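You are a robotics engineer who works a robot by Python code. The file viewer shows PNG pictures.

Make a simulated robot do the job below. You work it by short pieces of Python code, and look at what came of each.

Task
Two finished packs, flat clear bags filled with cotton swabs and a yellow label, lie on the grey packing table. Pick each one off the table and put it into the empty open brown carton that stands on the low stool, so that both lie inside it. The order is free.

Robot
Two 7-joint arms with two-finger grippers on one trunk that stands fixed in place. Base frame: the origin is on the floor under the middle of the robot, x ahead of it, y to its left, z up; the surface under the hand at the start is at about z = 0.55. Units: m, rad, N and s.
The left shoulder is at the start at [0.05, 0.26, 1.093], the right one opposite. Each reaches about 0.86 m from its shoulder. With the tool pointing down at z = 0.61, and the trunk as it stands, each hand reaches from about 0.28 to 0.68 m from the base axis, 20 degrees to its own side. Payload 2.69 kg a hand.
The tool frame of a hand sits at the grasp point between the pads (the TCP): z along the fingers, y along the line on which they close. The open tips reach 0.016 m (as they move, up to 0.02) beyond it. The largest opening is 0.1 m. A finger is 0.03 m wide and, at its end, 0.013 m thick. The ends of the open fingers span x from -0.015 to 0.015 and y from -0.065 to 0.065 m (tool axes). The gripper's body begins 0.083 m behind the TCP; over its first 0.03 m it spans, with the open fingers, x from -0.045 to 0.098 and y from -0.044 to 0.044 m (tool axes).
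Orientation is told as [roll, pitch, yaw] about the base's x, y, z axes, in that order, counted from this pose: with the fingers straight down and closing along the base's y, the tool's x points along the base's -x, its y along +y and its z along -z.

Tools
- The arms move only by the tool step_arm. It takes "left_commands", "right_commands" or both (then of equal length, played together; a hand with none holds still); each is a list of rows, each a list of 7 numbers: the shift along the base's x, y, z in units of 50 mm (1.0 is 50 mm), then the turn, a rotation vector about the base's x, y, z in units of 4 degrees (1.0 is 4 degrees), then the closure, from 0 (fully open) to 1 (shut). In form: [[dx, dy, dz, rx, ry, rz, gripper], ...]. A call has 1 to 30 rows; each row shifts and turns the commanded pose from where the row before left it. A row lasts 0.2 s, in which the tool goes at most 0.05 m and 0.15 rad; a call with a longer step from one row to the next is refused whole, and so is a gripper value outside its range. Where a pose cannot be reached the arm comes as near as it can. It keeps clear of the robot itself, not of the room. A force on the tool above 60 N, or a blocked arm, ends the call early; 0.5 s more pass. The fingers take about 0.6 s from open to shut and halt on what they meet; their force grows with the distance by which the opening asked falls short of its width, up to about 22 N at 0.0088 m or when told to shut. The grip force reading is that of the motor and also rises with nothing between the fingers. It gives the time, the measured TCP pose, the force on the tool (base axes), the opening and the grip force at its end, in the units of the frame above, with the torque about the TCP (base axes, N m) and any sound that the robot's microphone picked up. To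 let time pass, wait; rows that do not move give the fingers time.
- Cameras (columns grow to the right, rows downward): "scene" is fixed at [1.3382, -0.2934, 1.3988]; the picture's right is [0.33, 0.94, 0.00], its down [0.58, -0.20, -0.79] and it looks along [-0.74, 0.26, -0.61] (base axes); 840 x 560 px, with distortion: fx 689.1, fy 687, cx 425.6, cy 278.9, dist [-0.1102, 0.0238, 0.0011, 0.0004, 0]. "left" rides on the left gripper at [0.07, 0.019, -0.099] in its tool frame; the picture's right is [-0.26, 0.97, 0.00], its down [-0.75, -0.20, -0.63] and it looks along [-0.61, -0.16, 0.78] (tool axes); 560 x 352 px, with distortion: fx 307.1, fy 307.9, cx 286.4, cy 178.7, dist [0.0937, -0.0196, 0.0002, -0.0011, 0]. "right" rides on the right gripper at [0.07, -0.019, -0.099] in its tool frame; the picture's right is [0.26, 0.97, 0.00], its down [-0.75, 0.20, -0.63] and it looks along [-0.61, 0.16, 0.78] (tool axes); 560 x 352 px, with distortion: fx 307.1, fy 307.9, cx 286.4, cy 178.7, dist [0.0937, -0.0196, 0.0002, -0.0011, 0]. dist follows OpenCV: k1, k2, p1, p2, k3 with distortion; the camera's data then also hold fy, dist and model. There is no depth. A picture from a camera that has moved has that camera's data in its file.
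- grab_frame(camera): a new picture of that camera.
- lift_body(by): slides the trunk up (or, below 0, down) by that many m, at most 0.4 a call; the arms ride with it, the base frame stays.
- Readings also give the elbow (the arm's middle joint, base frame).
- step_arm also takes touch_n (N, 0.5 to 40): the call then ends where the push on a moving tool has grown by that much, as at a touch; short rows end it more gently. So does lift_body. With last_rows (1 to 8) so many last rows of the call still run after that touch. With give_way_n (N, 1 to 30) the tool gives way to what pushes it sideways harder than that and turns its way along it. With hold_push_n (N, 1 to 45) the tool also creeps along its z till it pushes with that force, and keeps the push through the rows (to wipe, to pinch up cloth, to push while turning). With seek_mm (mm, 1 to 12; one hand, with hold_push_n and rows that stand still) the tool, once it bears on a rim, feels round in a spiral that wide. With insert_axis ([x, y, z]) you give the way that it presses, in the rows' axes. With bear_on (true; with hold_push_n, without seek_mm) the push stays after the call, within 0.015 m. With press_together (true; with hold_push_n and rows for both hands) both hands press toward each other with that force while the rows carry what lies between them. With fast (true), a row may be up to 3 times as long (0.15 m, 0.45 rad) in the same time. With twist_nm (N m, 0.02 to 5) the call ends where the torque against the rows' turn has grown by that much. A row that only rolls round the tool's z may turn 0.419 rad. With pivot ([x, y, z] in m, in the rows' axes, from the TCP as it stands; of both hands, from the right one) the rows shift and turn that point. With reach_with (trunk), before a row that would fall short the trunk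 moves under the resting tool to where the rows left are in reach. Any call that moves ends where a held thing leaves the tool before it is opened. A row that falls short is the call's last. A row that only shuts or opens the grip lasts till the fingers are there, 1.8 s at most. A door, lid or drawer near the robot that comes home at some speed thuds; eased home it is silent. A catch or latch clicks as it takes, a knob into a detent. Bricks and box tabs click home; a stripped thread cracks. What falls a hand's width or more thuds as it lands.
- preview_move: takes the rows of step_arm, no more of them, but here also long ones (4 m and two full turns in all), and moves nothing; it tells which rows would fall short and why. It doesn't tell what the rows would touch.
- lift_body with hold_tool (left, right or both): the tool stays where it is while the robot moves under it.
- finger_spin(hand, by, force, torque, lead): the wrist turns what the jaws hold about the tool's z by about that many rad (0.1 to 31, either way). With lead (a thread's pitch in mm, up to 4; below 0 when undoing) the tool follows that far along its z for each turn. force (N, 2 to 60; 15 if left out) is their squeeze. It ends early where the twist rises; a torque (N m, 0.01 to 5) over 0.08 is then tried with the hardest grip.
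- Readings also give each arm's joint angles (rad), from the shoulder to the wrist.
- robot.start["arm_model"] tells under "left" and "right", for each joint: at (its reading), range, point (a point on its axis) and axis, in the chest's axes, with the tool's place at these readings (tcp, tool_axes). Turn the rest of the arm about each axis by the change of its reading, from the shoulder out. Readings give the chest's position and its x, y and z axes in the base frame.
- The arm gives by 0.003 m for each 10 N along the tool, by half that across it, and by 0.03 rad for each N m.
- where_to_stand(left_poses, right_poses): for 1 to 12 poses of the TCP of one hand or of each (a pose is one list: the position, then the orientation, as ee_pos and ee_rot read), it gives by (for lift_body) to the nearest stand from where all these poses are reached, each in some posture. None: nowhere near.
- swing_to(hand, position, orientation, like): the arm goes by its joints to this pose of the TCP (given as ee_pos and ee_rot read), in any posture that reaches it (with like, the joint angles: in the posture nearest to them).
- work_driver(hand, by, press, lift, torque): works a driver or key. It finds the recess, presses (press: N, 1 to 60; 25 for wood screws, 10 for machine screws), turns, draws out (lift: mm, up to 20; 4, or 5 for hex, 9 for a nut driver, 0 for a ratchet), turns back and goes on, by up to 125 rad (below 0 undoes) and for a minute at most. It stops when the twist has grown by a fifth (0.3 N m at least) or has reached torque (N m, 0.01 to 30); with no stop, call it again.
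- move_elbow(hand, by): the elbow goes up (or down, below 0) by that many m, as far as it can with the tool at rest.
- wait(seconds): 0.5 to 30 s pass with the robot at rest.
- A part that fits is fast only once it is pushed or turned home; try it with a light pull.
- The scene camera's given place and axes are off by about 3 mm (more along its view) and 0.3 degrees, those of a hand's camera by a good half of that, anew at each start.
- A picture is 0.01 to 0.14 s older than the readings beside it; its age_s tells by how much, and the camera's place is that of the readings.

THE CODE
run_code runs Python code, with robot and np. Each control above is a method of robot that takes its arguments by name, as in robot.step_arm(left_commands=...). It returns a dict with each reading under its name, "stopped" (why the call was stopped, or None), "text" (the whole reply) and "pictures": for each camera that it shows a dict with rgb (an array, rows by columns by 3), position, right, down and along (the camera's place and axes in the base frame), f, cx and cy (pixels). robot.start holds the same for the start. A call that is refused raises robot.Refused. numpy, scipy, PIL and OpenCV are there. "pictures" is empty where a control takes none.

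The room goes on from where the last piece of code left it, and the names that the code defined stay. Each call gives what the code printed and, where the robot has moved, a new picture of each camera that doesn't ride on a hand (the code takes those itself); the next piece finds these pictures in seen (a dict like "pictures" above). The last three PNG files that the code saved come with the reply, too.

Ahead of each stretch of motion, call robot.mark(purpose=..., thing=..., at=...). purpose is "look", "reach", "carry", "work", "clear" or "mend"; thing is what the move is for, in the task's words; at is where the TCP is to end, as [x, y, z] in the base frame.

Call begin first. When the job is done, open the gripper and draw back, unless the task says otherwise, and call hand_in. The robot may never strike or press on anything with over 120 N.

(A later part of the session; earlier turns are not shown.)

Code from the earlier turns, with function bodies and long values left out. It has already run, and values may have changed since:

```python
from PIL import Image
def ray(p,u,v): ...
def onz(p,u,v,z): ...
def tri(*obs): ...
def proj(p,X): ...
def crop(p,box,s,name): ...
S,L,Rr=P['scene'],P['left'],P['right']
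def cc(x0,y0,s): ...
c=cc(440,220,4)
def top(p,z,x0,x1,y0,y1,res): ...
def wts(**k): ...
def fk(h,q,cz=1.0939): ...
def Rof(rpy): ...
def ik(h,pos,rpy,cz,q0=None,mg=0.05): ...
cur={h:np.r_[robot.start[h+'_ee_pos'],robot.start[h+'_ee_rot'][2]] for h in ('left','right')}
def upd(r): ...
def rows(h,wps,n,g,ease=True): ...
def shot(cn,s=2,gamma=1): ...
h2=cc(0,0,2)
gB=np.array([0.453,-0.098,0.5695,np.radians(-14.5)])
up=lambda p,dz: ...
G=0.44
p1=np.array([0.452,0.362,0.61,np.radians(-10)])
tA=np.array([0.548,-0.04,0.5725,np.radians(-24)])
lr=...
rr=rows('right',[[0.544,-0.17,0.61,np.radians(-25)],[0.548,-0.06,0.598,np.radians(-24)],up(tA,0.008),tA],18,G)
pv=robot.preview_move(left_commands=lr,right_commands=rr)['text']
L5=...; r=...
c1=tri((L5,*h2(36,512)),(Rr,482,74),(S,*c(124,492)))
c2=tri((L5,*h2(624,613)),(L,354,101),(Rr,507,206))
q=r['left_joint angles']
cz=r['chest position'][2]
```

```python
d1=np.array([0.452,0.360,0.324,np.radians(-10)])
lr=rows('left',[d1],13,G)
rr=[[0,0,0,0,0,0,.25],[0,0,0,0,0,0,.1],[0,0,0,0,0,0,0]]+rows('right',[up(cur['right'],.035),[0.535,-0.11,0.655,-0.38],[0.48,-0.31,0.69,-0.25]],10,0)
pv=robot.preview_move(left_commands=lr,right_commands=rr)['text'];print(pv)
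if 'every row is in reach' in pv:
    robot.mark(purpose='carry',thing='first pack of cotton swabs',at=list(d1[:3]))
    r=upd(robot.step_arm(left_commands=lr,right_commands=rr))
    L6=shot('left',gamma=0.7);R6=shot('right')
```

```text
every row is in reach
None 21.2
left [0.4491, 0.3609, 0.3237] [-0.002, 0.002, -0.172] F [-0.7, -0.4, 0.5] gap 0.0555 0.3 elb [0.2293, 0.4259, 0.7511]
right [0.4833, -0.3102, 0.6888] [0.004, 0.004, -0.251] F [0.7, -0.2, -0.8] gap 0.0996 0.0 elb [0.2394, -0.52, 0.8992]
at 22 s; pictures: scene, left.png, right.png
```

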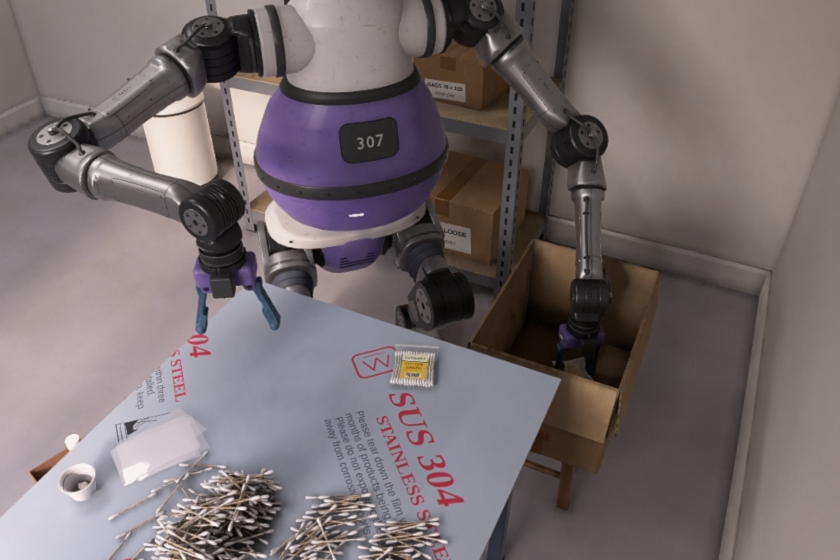

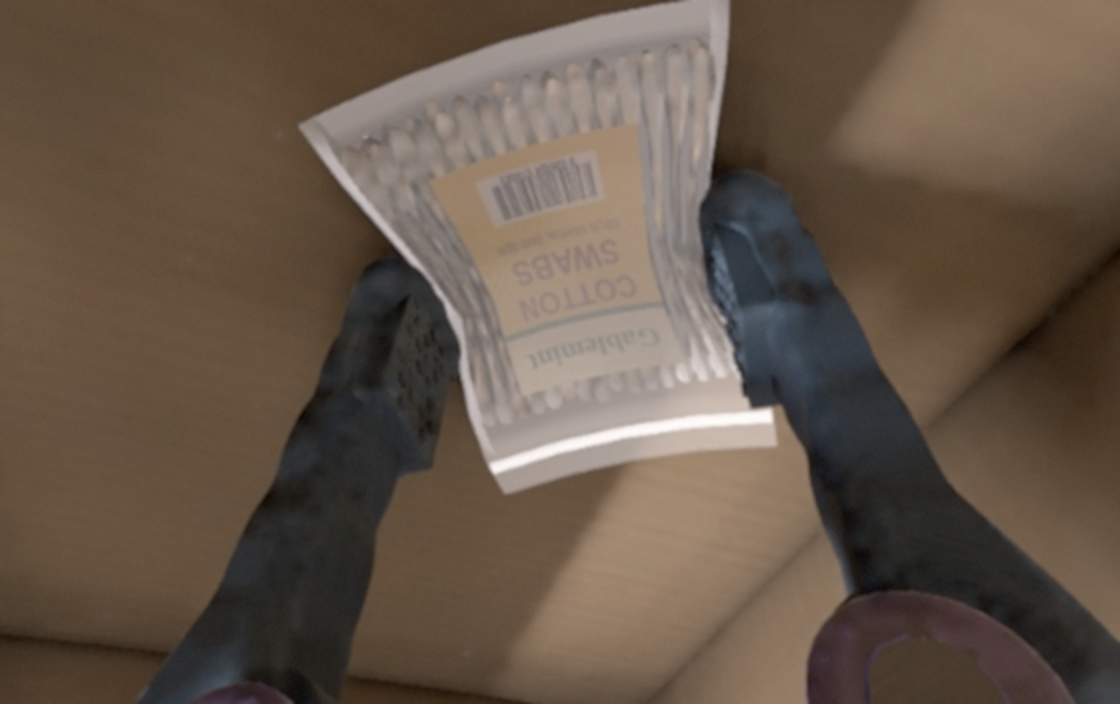

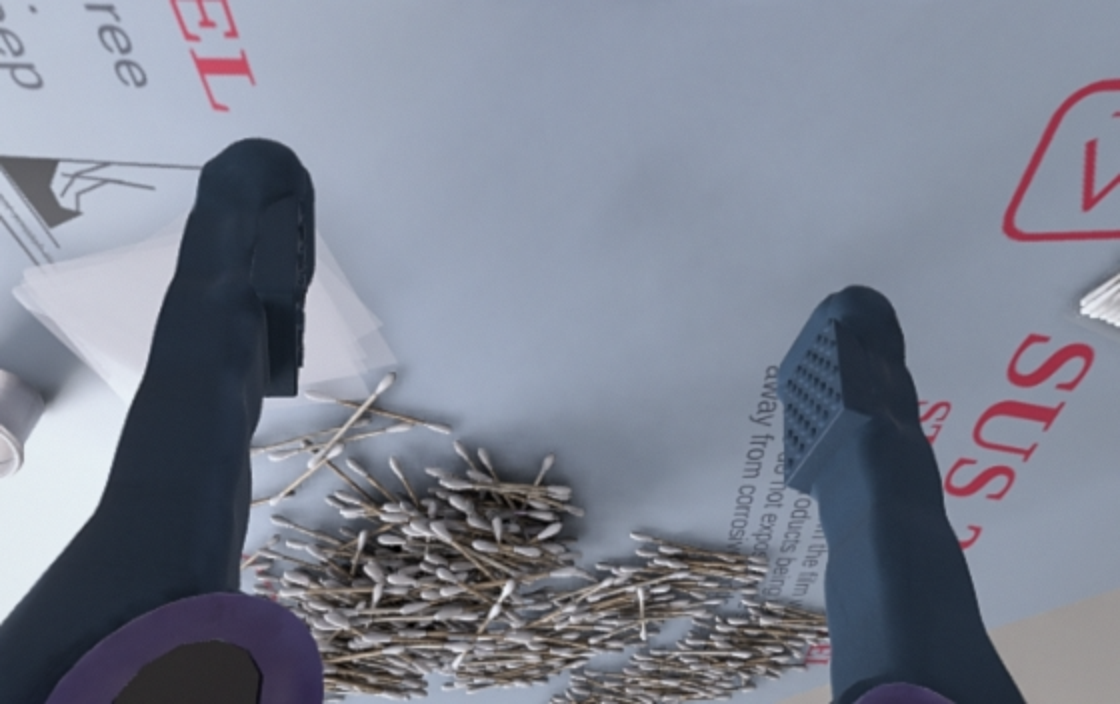

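```python
robot.mark(purpose='clear',thing='first pack of cotton swabs',at=list(cur['left'][:3]))
r=upd(robot.step_arm(left_commands=[[0,0,0,0,0,0,0]]))
L7=shot('left',gamma=0.7); Image.open('left.png').save('a.png')
hA2=[0.543,-0.036,0.625,np.radians(-24)]
lr=rows('left',[[0.452,0.355,0.45,np.radians(-10)],[0.462,0.315,0.575,np.radians(-12)],[0.495,0.19,0.64,np.radians(-17)],hA2],18,0)
pv=robot.preview_move(left_commands=lr)['text'];print(pv)
if 'every row is in reach' in pv and r['left_finger_gap']>0.09:
    robot.mark(purpose='reach',thing='second pack of cotton swabs',at=hA2[:3])
    r=upd(robot.step_arm(left_commands=lr))
    L8=shot('left')
```

```text
None 22.6
left [0.4488, 0.3611, 0.3238] [-0.002, 0.002, -0.172] F [-0.2, 0.4, -0.5] gap 0.0999 0.0 elb [0.2285, 0.4265, 0.7505]
right [0.4834, -0.3098, 0.6889] [0.004, 0.004, -0.251] F [0.1, 0.4, -0.3] gap 0.0996 0.1 elb [0.2402, -0.5191, 0.9013]
every row is in reach
None 26.7
left [0.5451, -0.0361, 0.6257] [0.0, -0.001, -0.423] F [-0.4, 0.8, 0.7] gap 0.0999 0.0 elb [0.3556, 0.2219, 0.856]
right [0.4834, -0.3099, 0.6889] [0.004, 0.004, -0.251] F [0.4, -0.5, -0.3] gap 0.0996 0.1 elb [0.2402, -0.5191, 0.9013]
at 27 s; pictures: scene, a.png, left.png
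```

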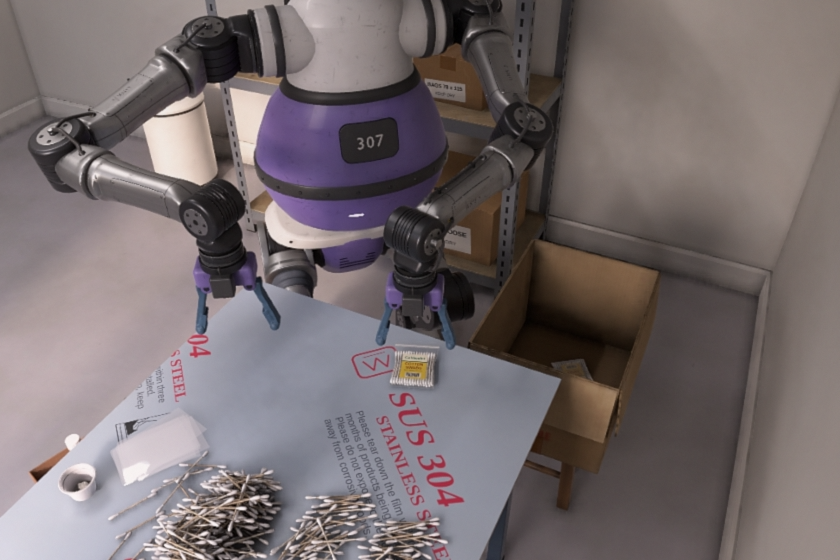

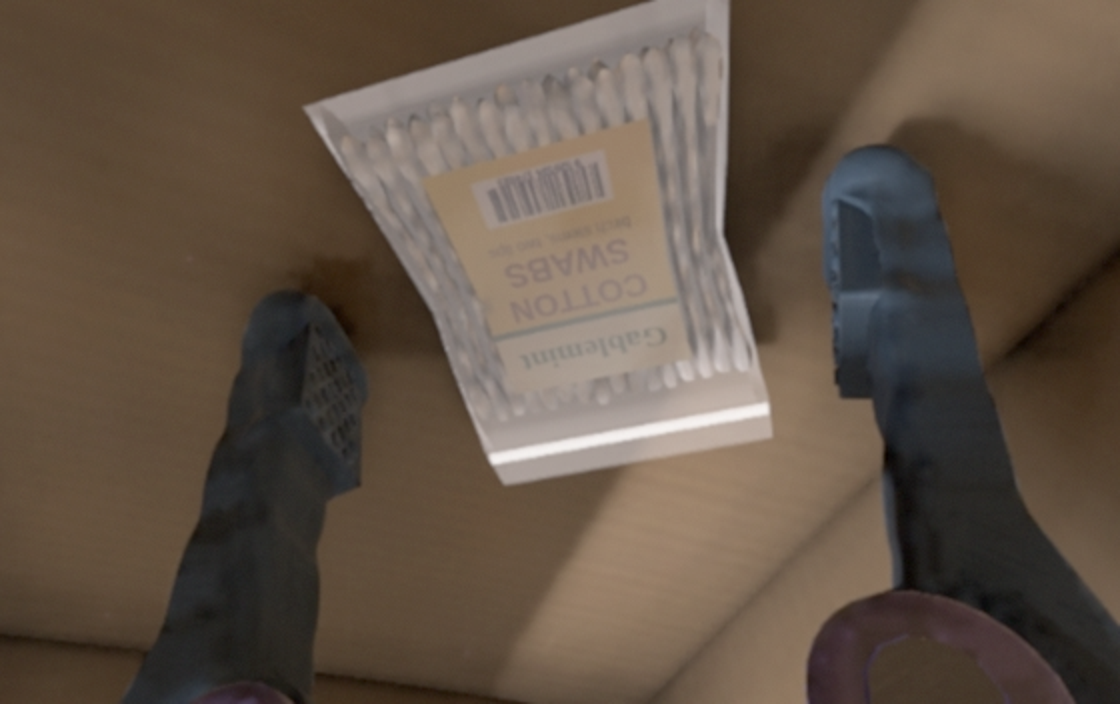

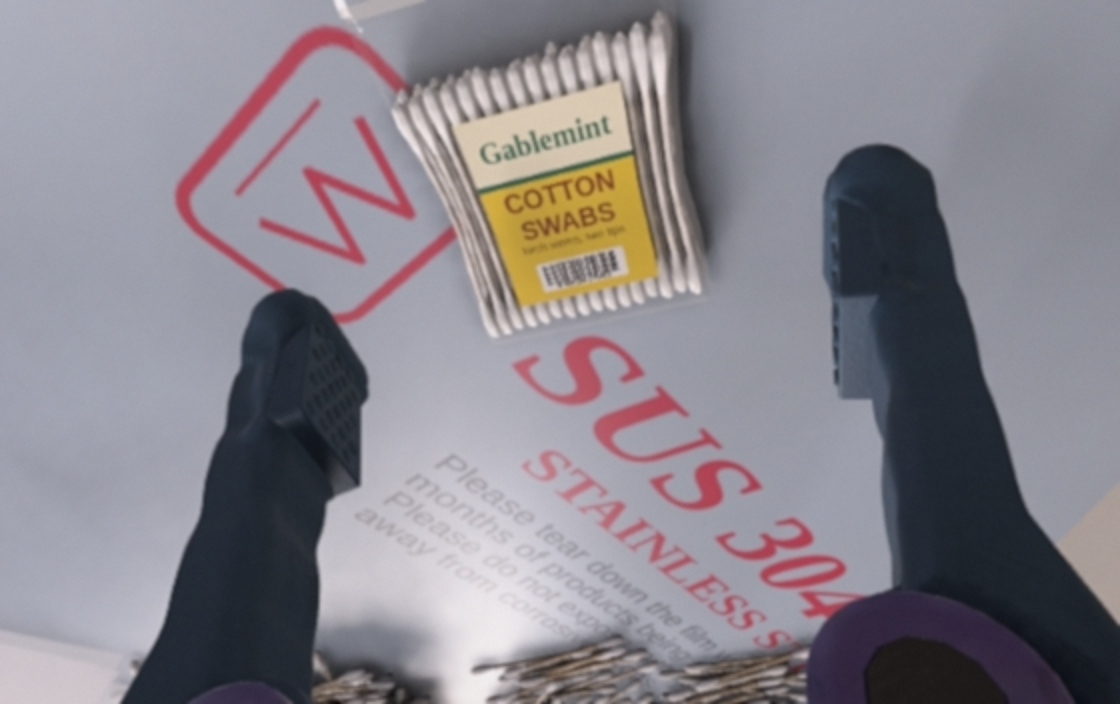

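```python
Q=np.array([onz(L8,*h2(*q),0.561) for q in [(453,125),(620,81),(659,276),(521,307)]]); e=(Q[3]-Q[0]+Q[2]-Q[1])/2
g2=np.r_[Q.mean(0)[:2]-e[:2]/np.linalg.norm(e)*0.001,0.5703,np.arctan2(e[1],e[0])];print(g2)
assert np.linalg.norm(g2[:2]-[0.5465,-0.041])<0.01
robot.mark(purpose='reach',thing='second pack of cotton swabs',at=list(g2[:3]))
r=upd(robot.step_arm(left_commands=rows('left',[up(g2,.025),g2],5,0)))
G=0.46
r=upd(robot.step_arm(left_commands=[[0,0,0,0,0,0,g] for g in (.2,.36,G,G,G)]))
L9=shot('left'); Image.open('left.png').save('a.png')
robot.mark(purpose='carry',thing='second pack of cotton swabs',at=list(up(g2,.045)[:3]))
r=upd(robot.step_arm(left_commands=rows('left',[up(cur['left'],.045)],4,G)))
L10=shot('left')
```

```text
[ 0.5462 -0.0425  0.5703 -0.4298]
None 28.1
left [0.5475, -0.0423, 0.5693] [0.0, 0.001, -0.432] F [-0.8, 0.1, 0.0] gap 0.0999 0.1 elb [0.3453, 0.1993, 0.8375]
right [0.4834, -0.3099, 0.6889] [0.004, 0.004, -0.251] F [1.1, 0.0, 0.0] gap 0.0996 0.1 elb [0.2402, -0.5191, 0.9013]
None 30.0
left [0.5462, -0.042, 0.5701] [0.0, -0.001, -0.432] F [1.3, -0.7, 2.5] gap 0.0544 1.4 elb [0.3505, 0.2012, 0.8379]
right [0.4833, -0.3099, 0.6889] [0.004, 0.004, -0.251] F [-0.1, 0.4, 0.4] gap 0.0996 0.1 elb [0.2402, -0.5191, 0.9013]
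None 31.3
left [0.5465, -0.0416, 0.6141] [0.0, 0.001, -0.43] F [-0.3, 0.6, 0.1] gap 0.0541 0.0 elb [0.3541, 0.2125, 0.8548]
right [0.4834, -0.3099, 0.6888] [0.004, 0.004, -0.251] F [0.2, 1.1, 0.0] gap 0.0996 0.1 elb [0.2402, -0.5191, 0.9013]
at 31 s; pictures: scene, a.png, left.png
```

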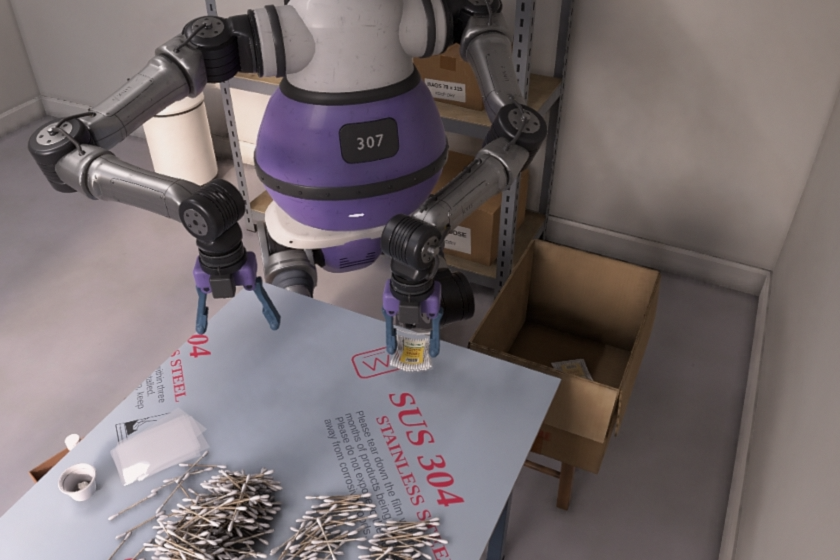

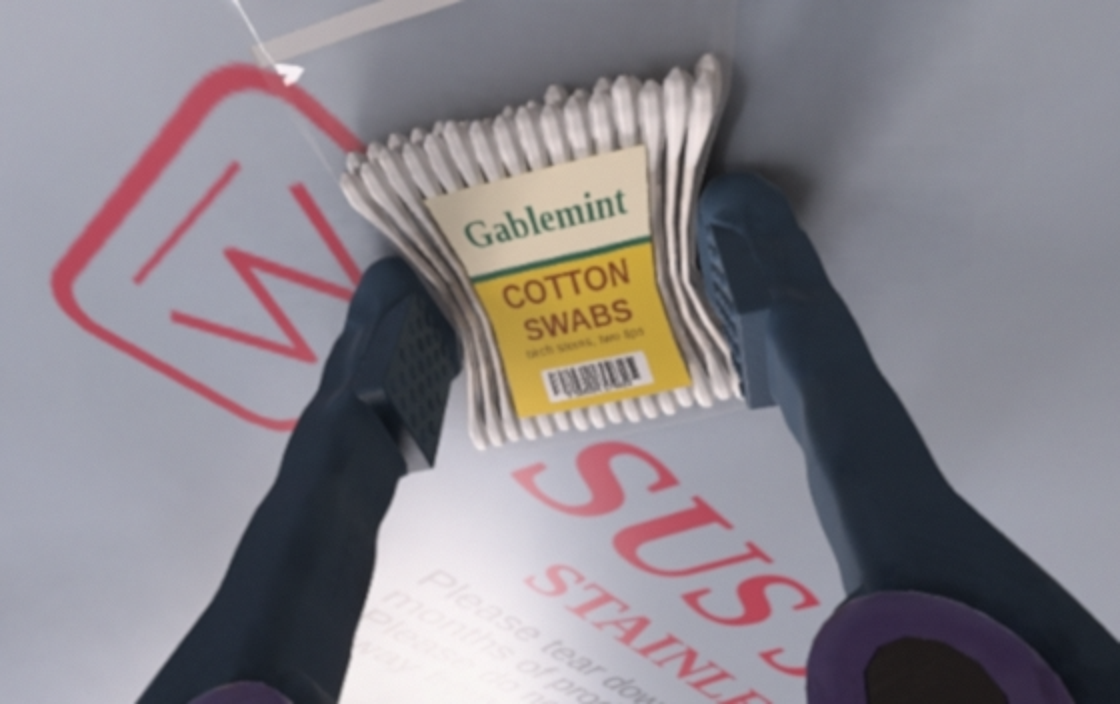

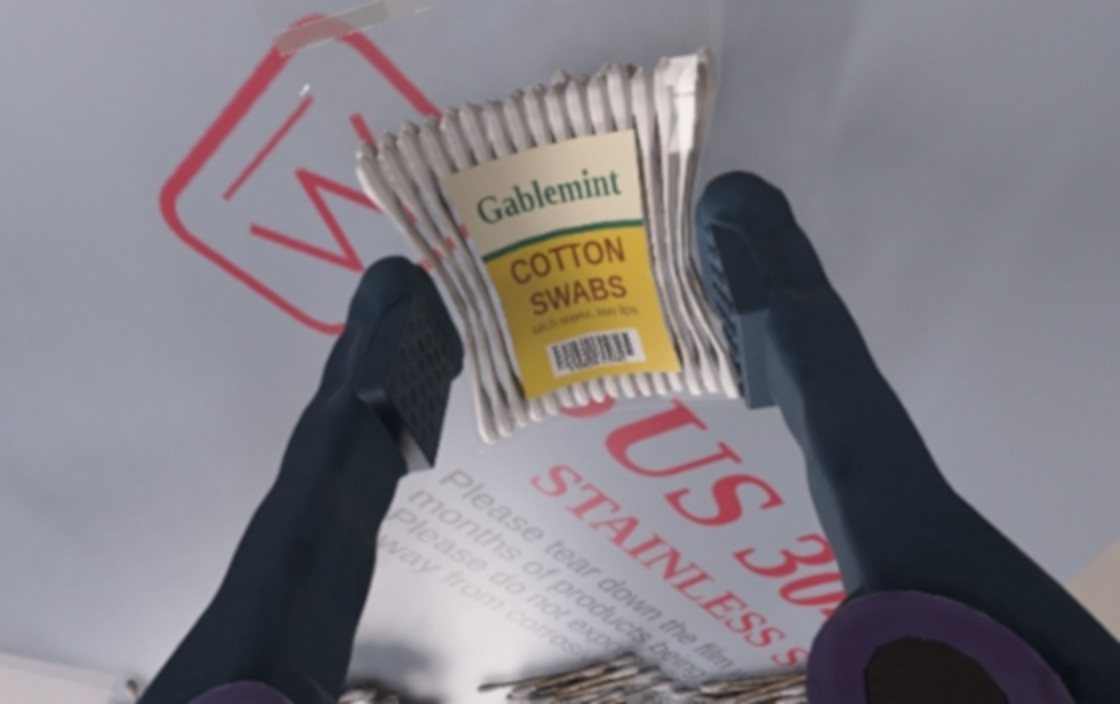

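```python
y2=np.radians(-27)
d2=np.array([0.493,0.255,0.323,y2])
lr=rows('left',[[0.548,0.12,0.618,np.radians(-25.5)],[0.506,0.235,0.595,y2],[0.493,0.255,0.50,y2],d2],22,G)
pv=robot.preview_move(left_commands=lr)['text'];print(pv)
if 'every row is in reach' in pv:
    robot.mark(purpose='carry',thing='second pack of cotton swabs',at=list(d2[:3]))
    r=upd(robot.step_arm(left_commands=lr))
    L11=shot('left',gamma=0.7)
```

```text
every row is in reach
None 36.1
left [0.4932, 0.2553, 0.3236] [-0.002, 0.001, -0.471] F [0.1, 0.3, 0.2] gap 0.0541 0.4 elb [0.2665, 0.3459, 0.7381]
right [0.4834, -0.3099, 0.6889] [0.004, 0.004, -0.251] F [0.9, 0.5, 0.1] gap 0.0996 0.1 elb [0.2402, -0.5191, 0.9013]
at 36 s; pictures: scene, left.png
```

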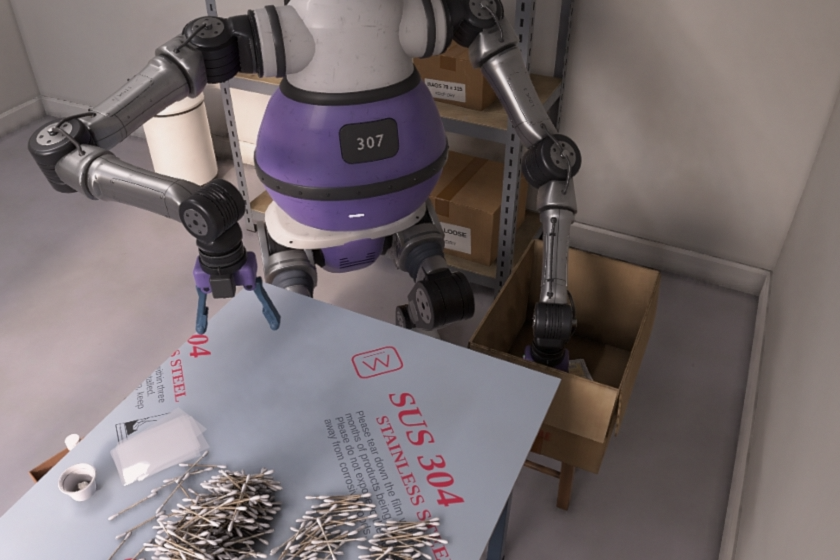

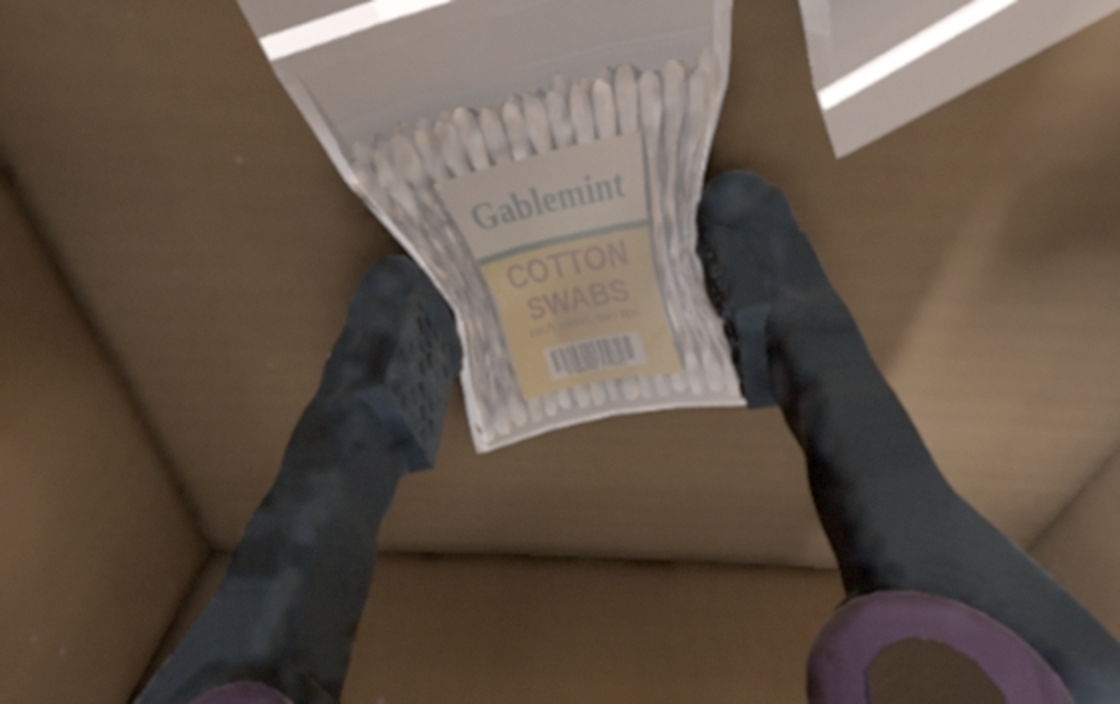

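```python
end=[0.39,0.325,0.69,y2]
lr=[[0,0,0,0,0,0,g] for g in (.25,.15,.15)]+rows('left',[[0.49,0.26,0.43,y2],[0.465,0.28,0.57,y2],end],12,[.15,.15,.15,.08]+[0]*8)
pv=robot.preview_move(left_commands=lr)['text'];print(pv)
if 'every row is in reach' in pv:
    robot.mark(purpose='clear',thing='second pack of cotton swabs',at=end[:3])
    r=upd(robot.step_arm(left_commands=lr)); print(r['text'][-300:])
    L12=shot('left',gamma=0.7); S2=shot('scene')
```

```text
every row is in reach
None 40.2
left [0.3901, 0.3233, 0.6901] [-0.002, -0.001, -0.471] F [-0.4, -0.2, -0.8] gap 0.1 0.1 elb [0.174, 0.5624, 0.9148]
right [0.4834, -0.3099, 0.6887] [0.004, 0.004, -0.251] F [-0.5, 0.6, 0.0] gap 0.0996 0.0 elb [0.2402, -0.5191, 0.9013]
, 1.768, -1.791, 1.564, -2.119]
right_elbow: [0.2402, -0.5191, 0.9013]
left joints allow a turn about the tool's z of: [3.316, -2.618]
trunk travel left (down, up): [-0.031, 0.292]
chest position: [0.0011, -0.0003, 0.9724]
chest axes: [[1.0, 0.0001, -0.0002], [-0.0001, 1.0, 0.0], [0.0002, 0.0, 1.0]]
at 40 s; pictures: scene, left.png, scene.png
```

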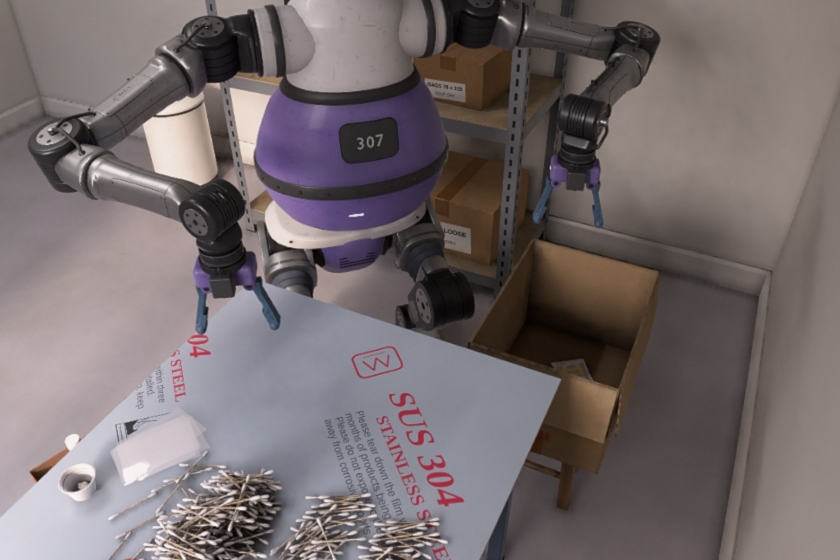

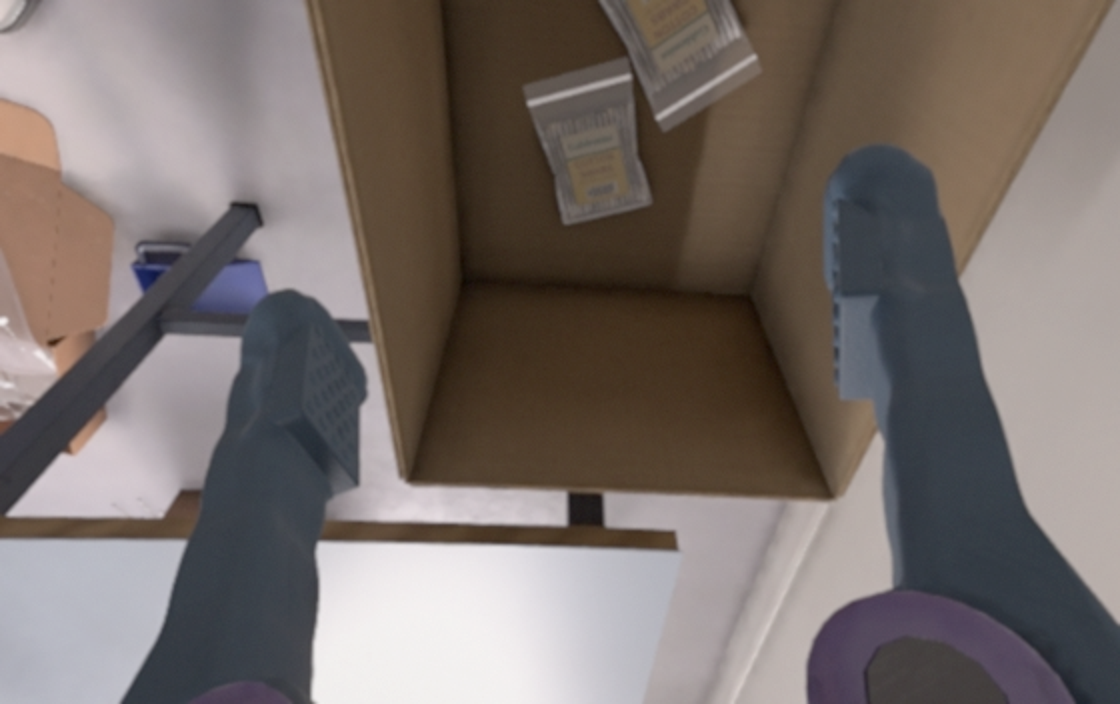

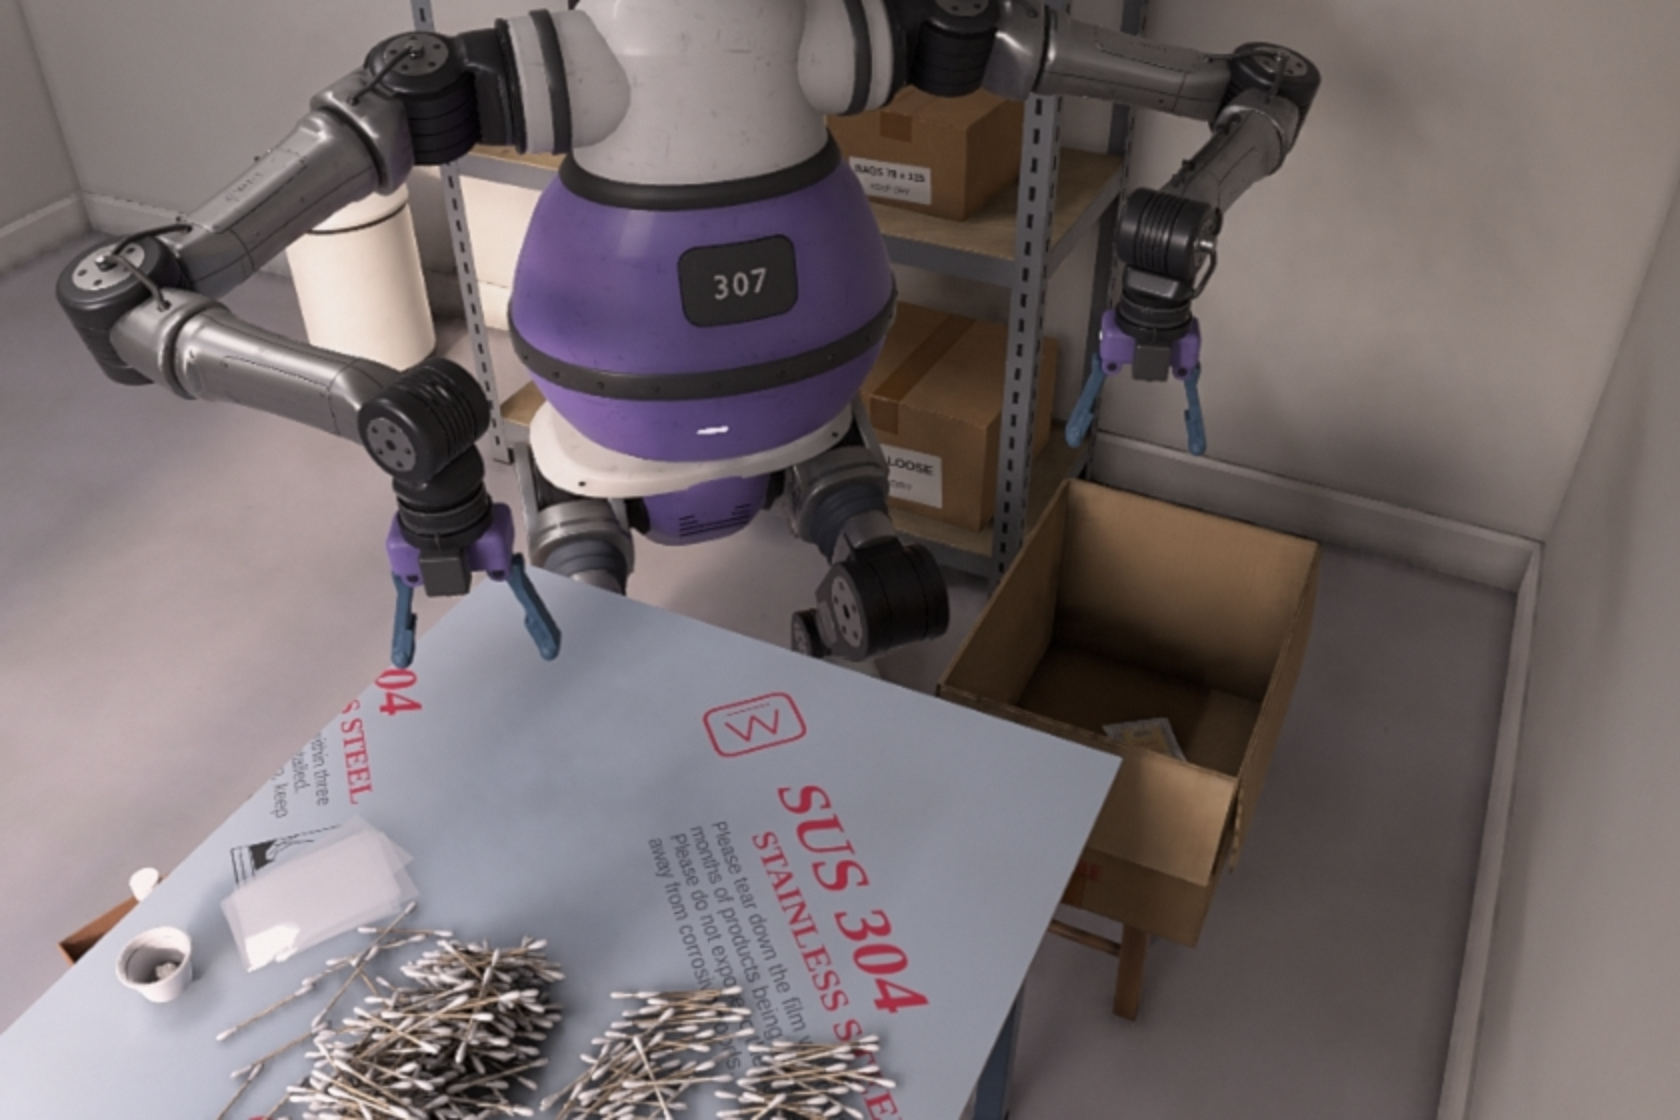

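Request:
hand_in()

```text
Handed in.
```

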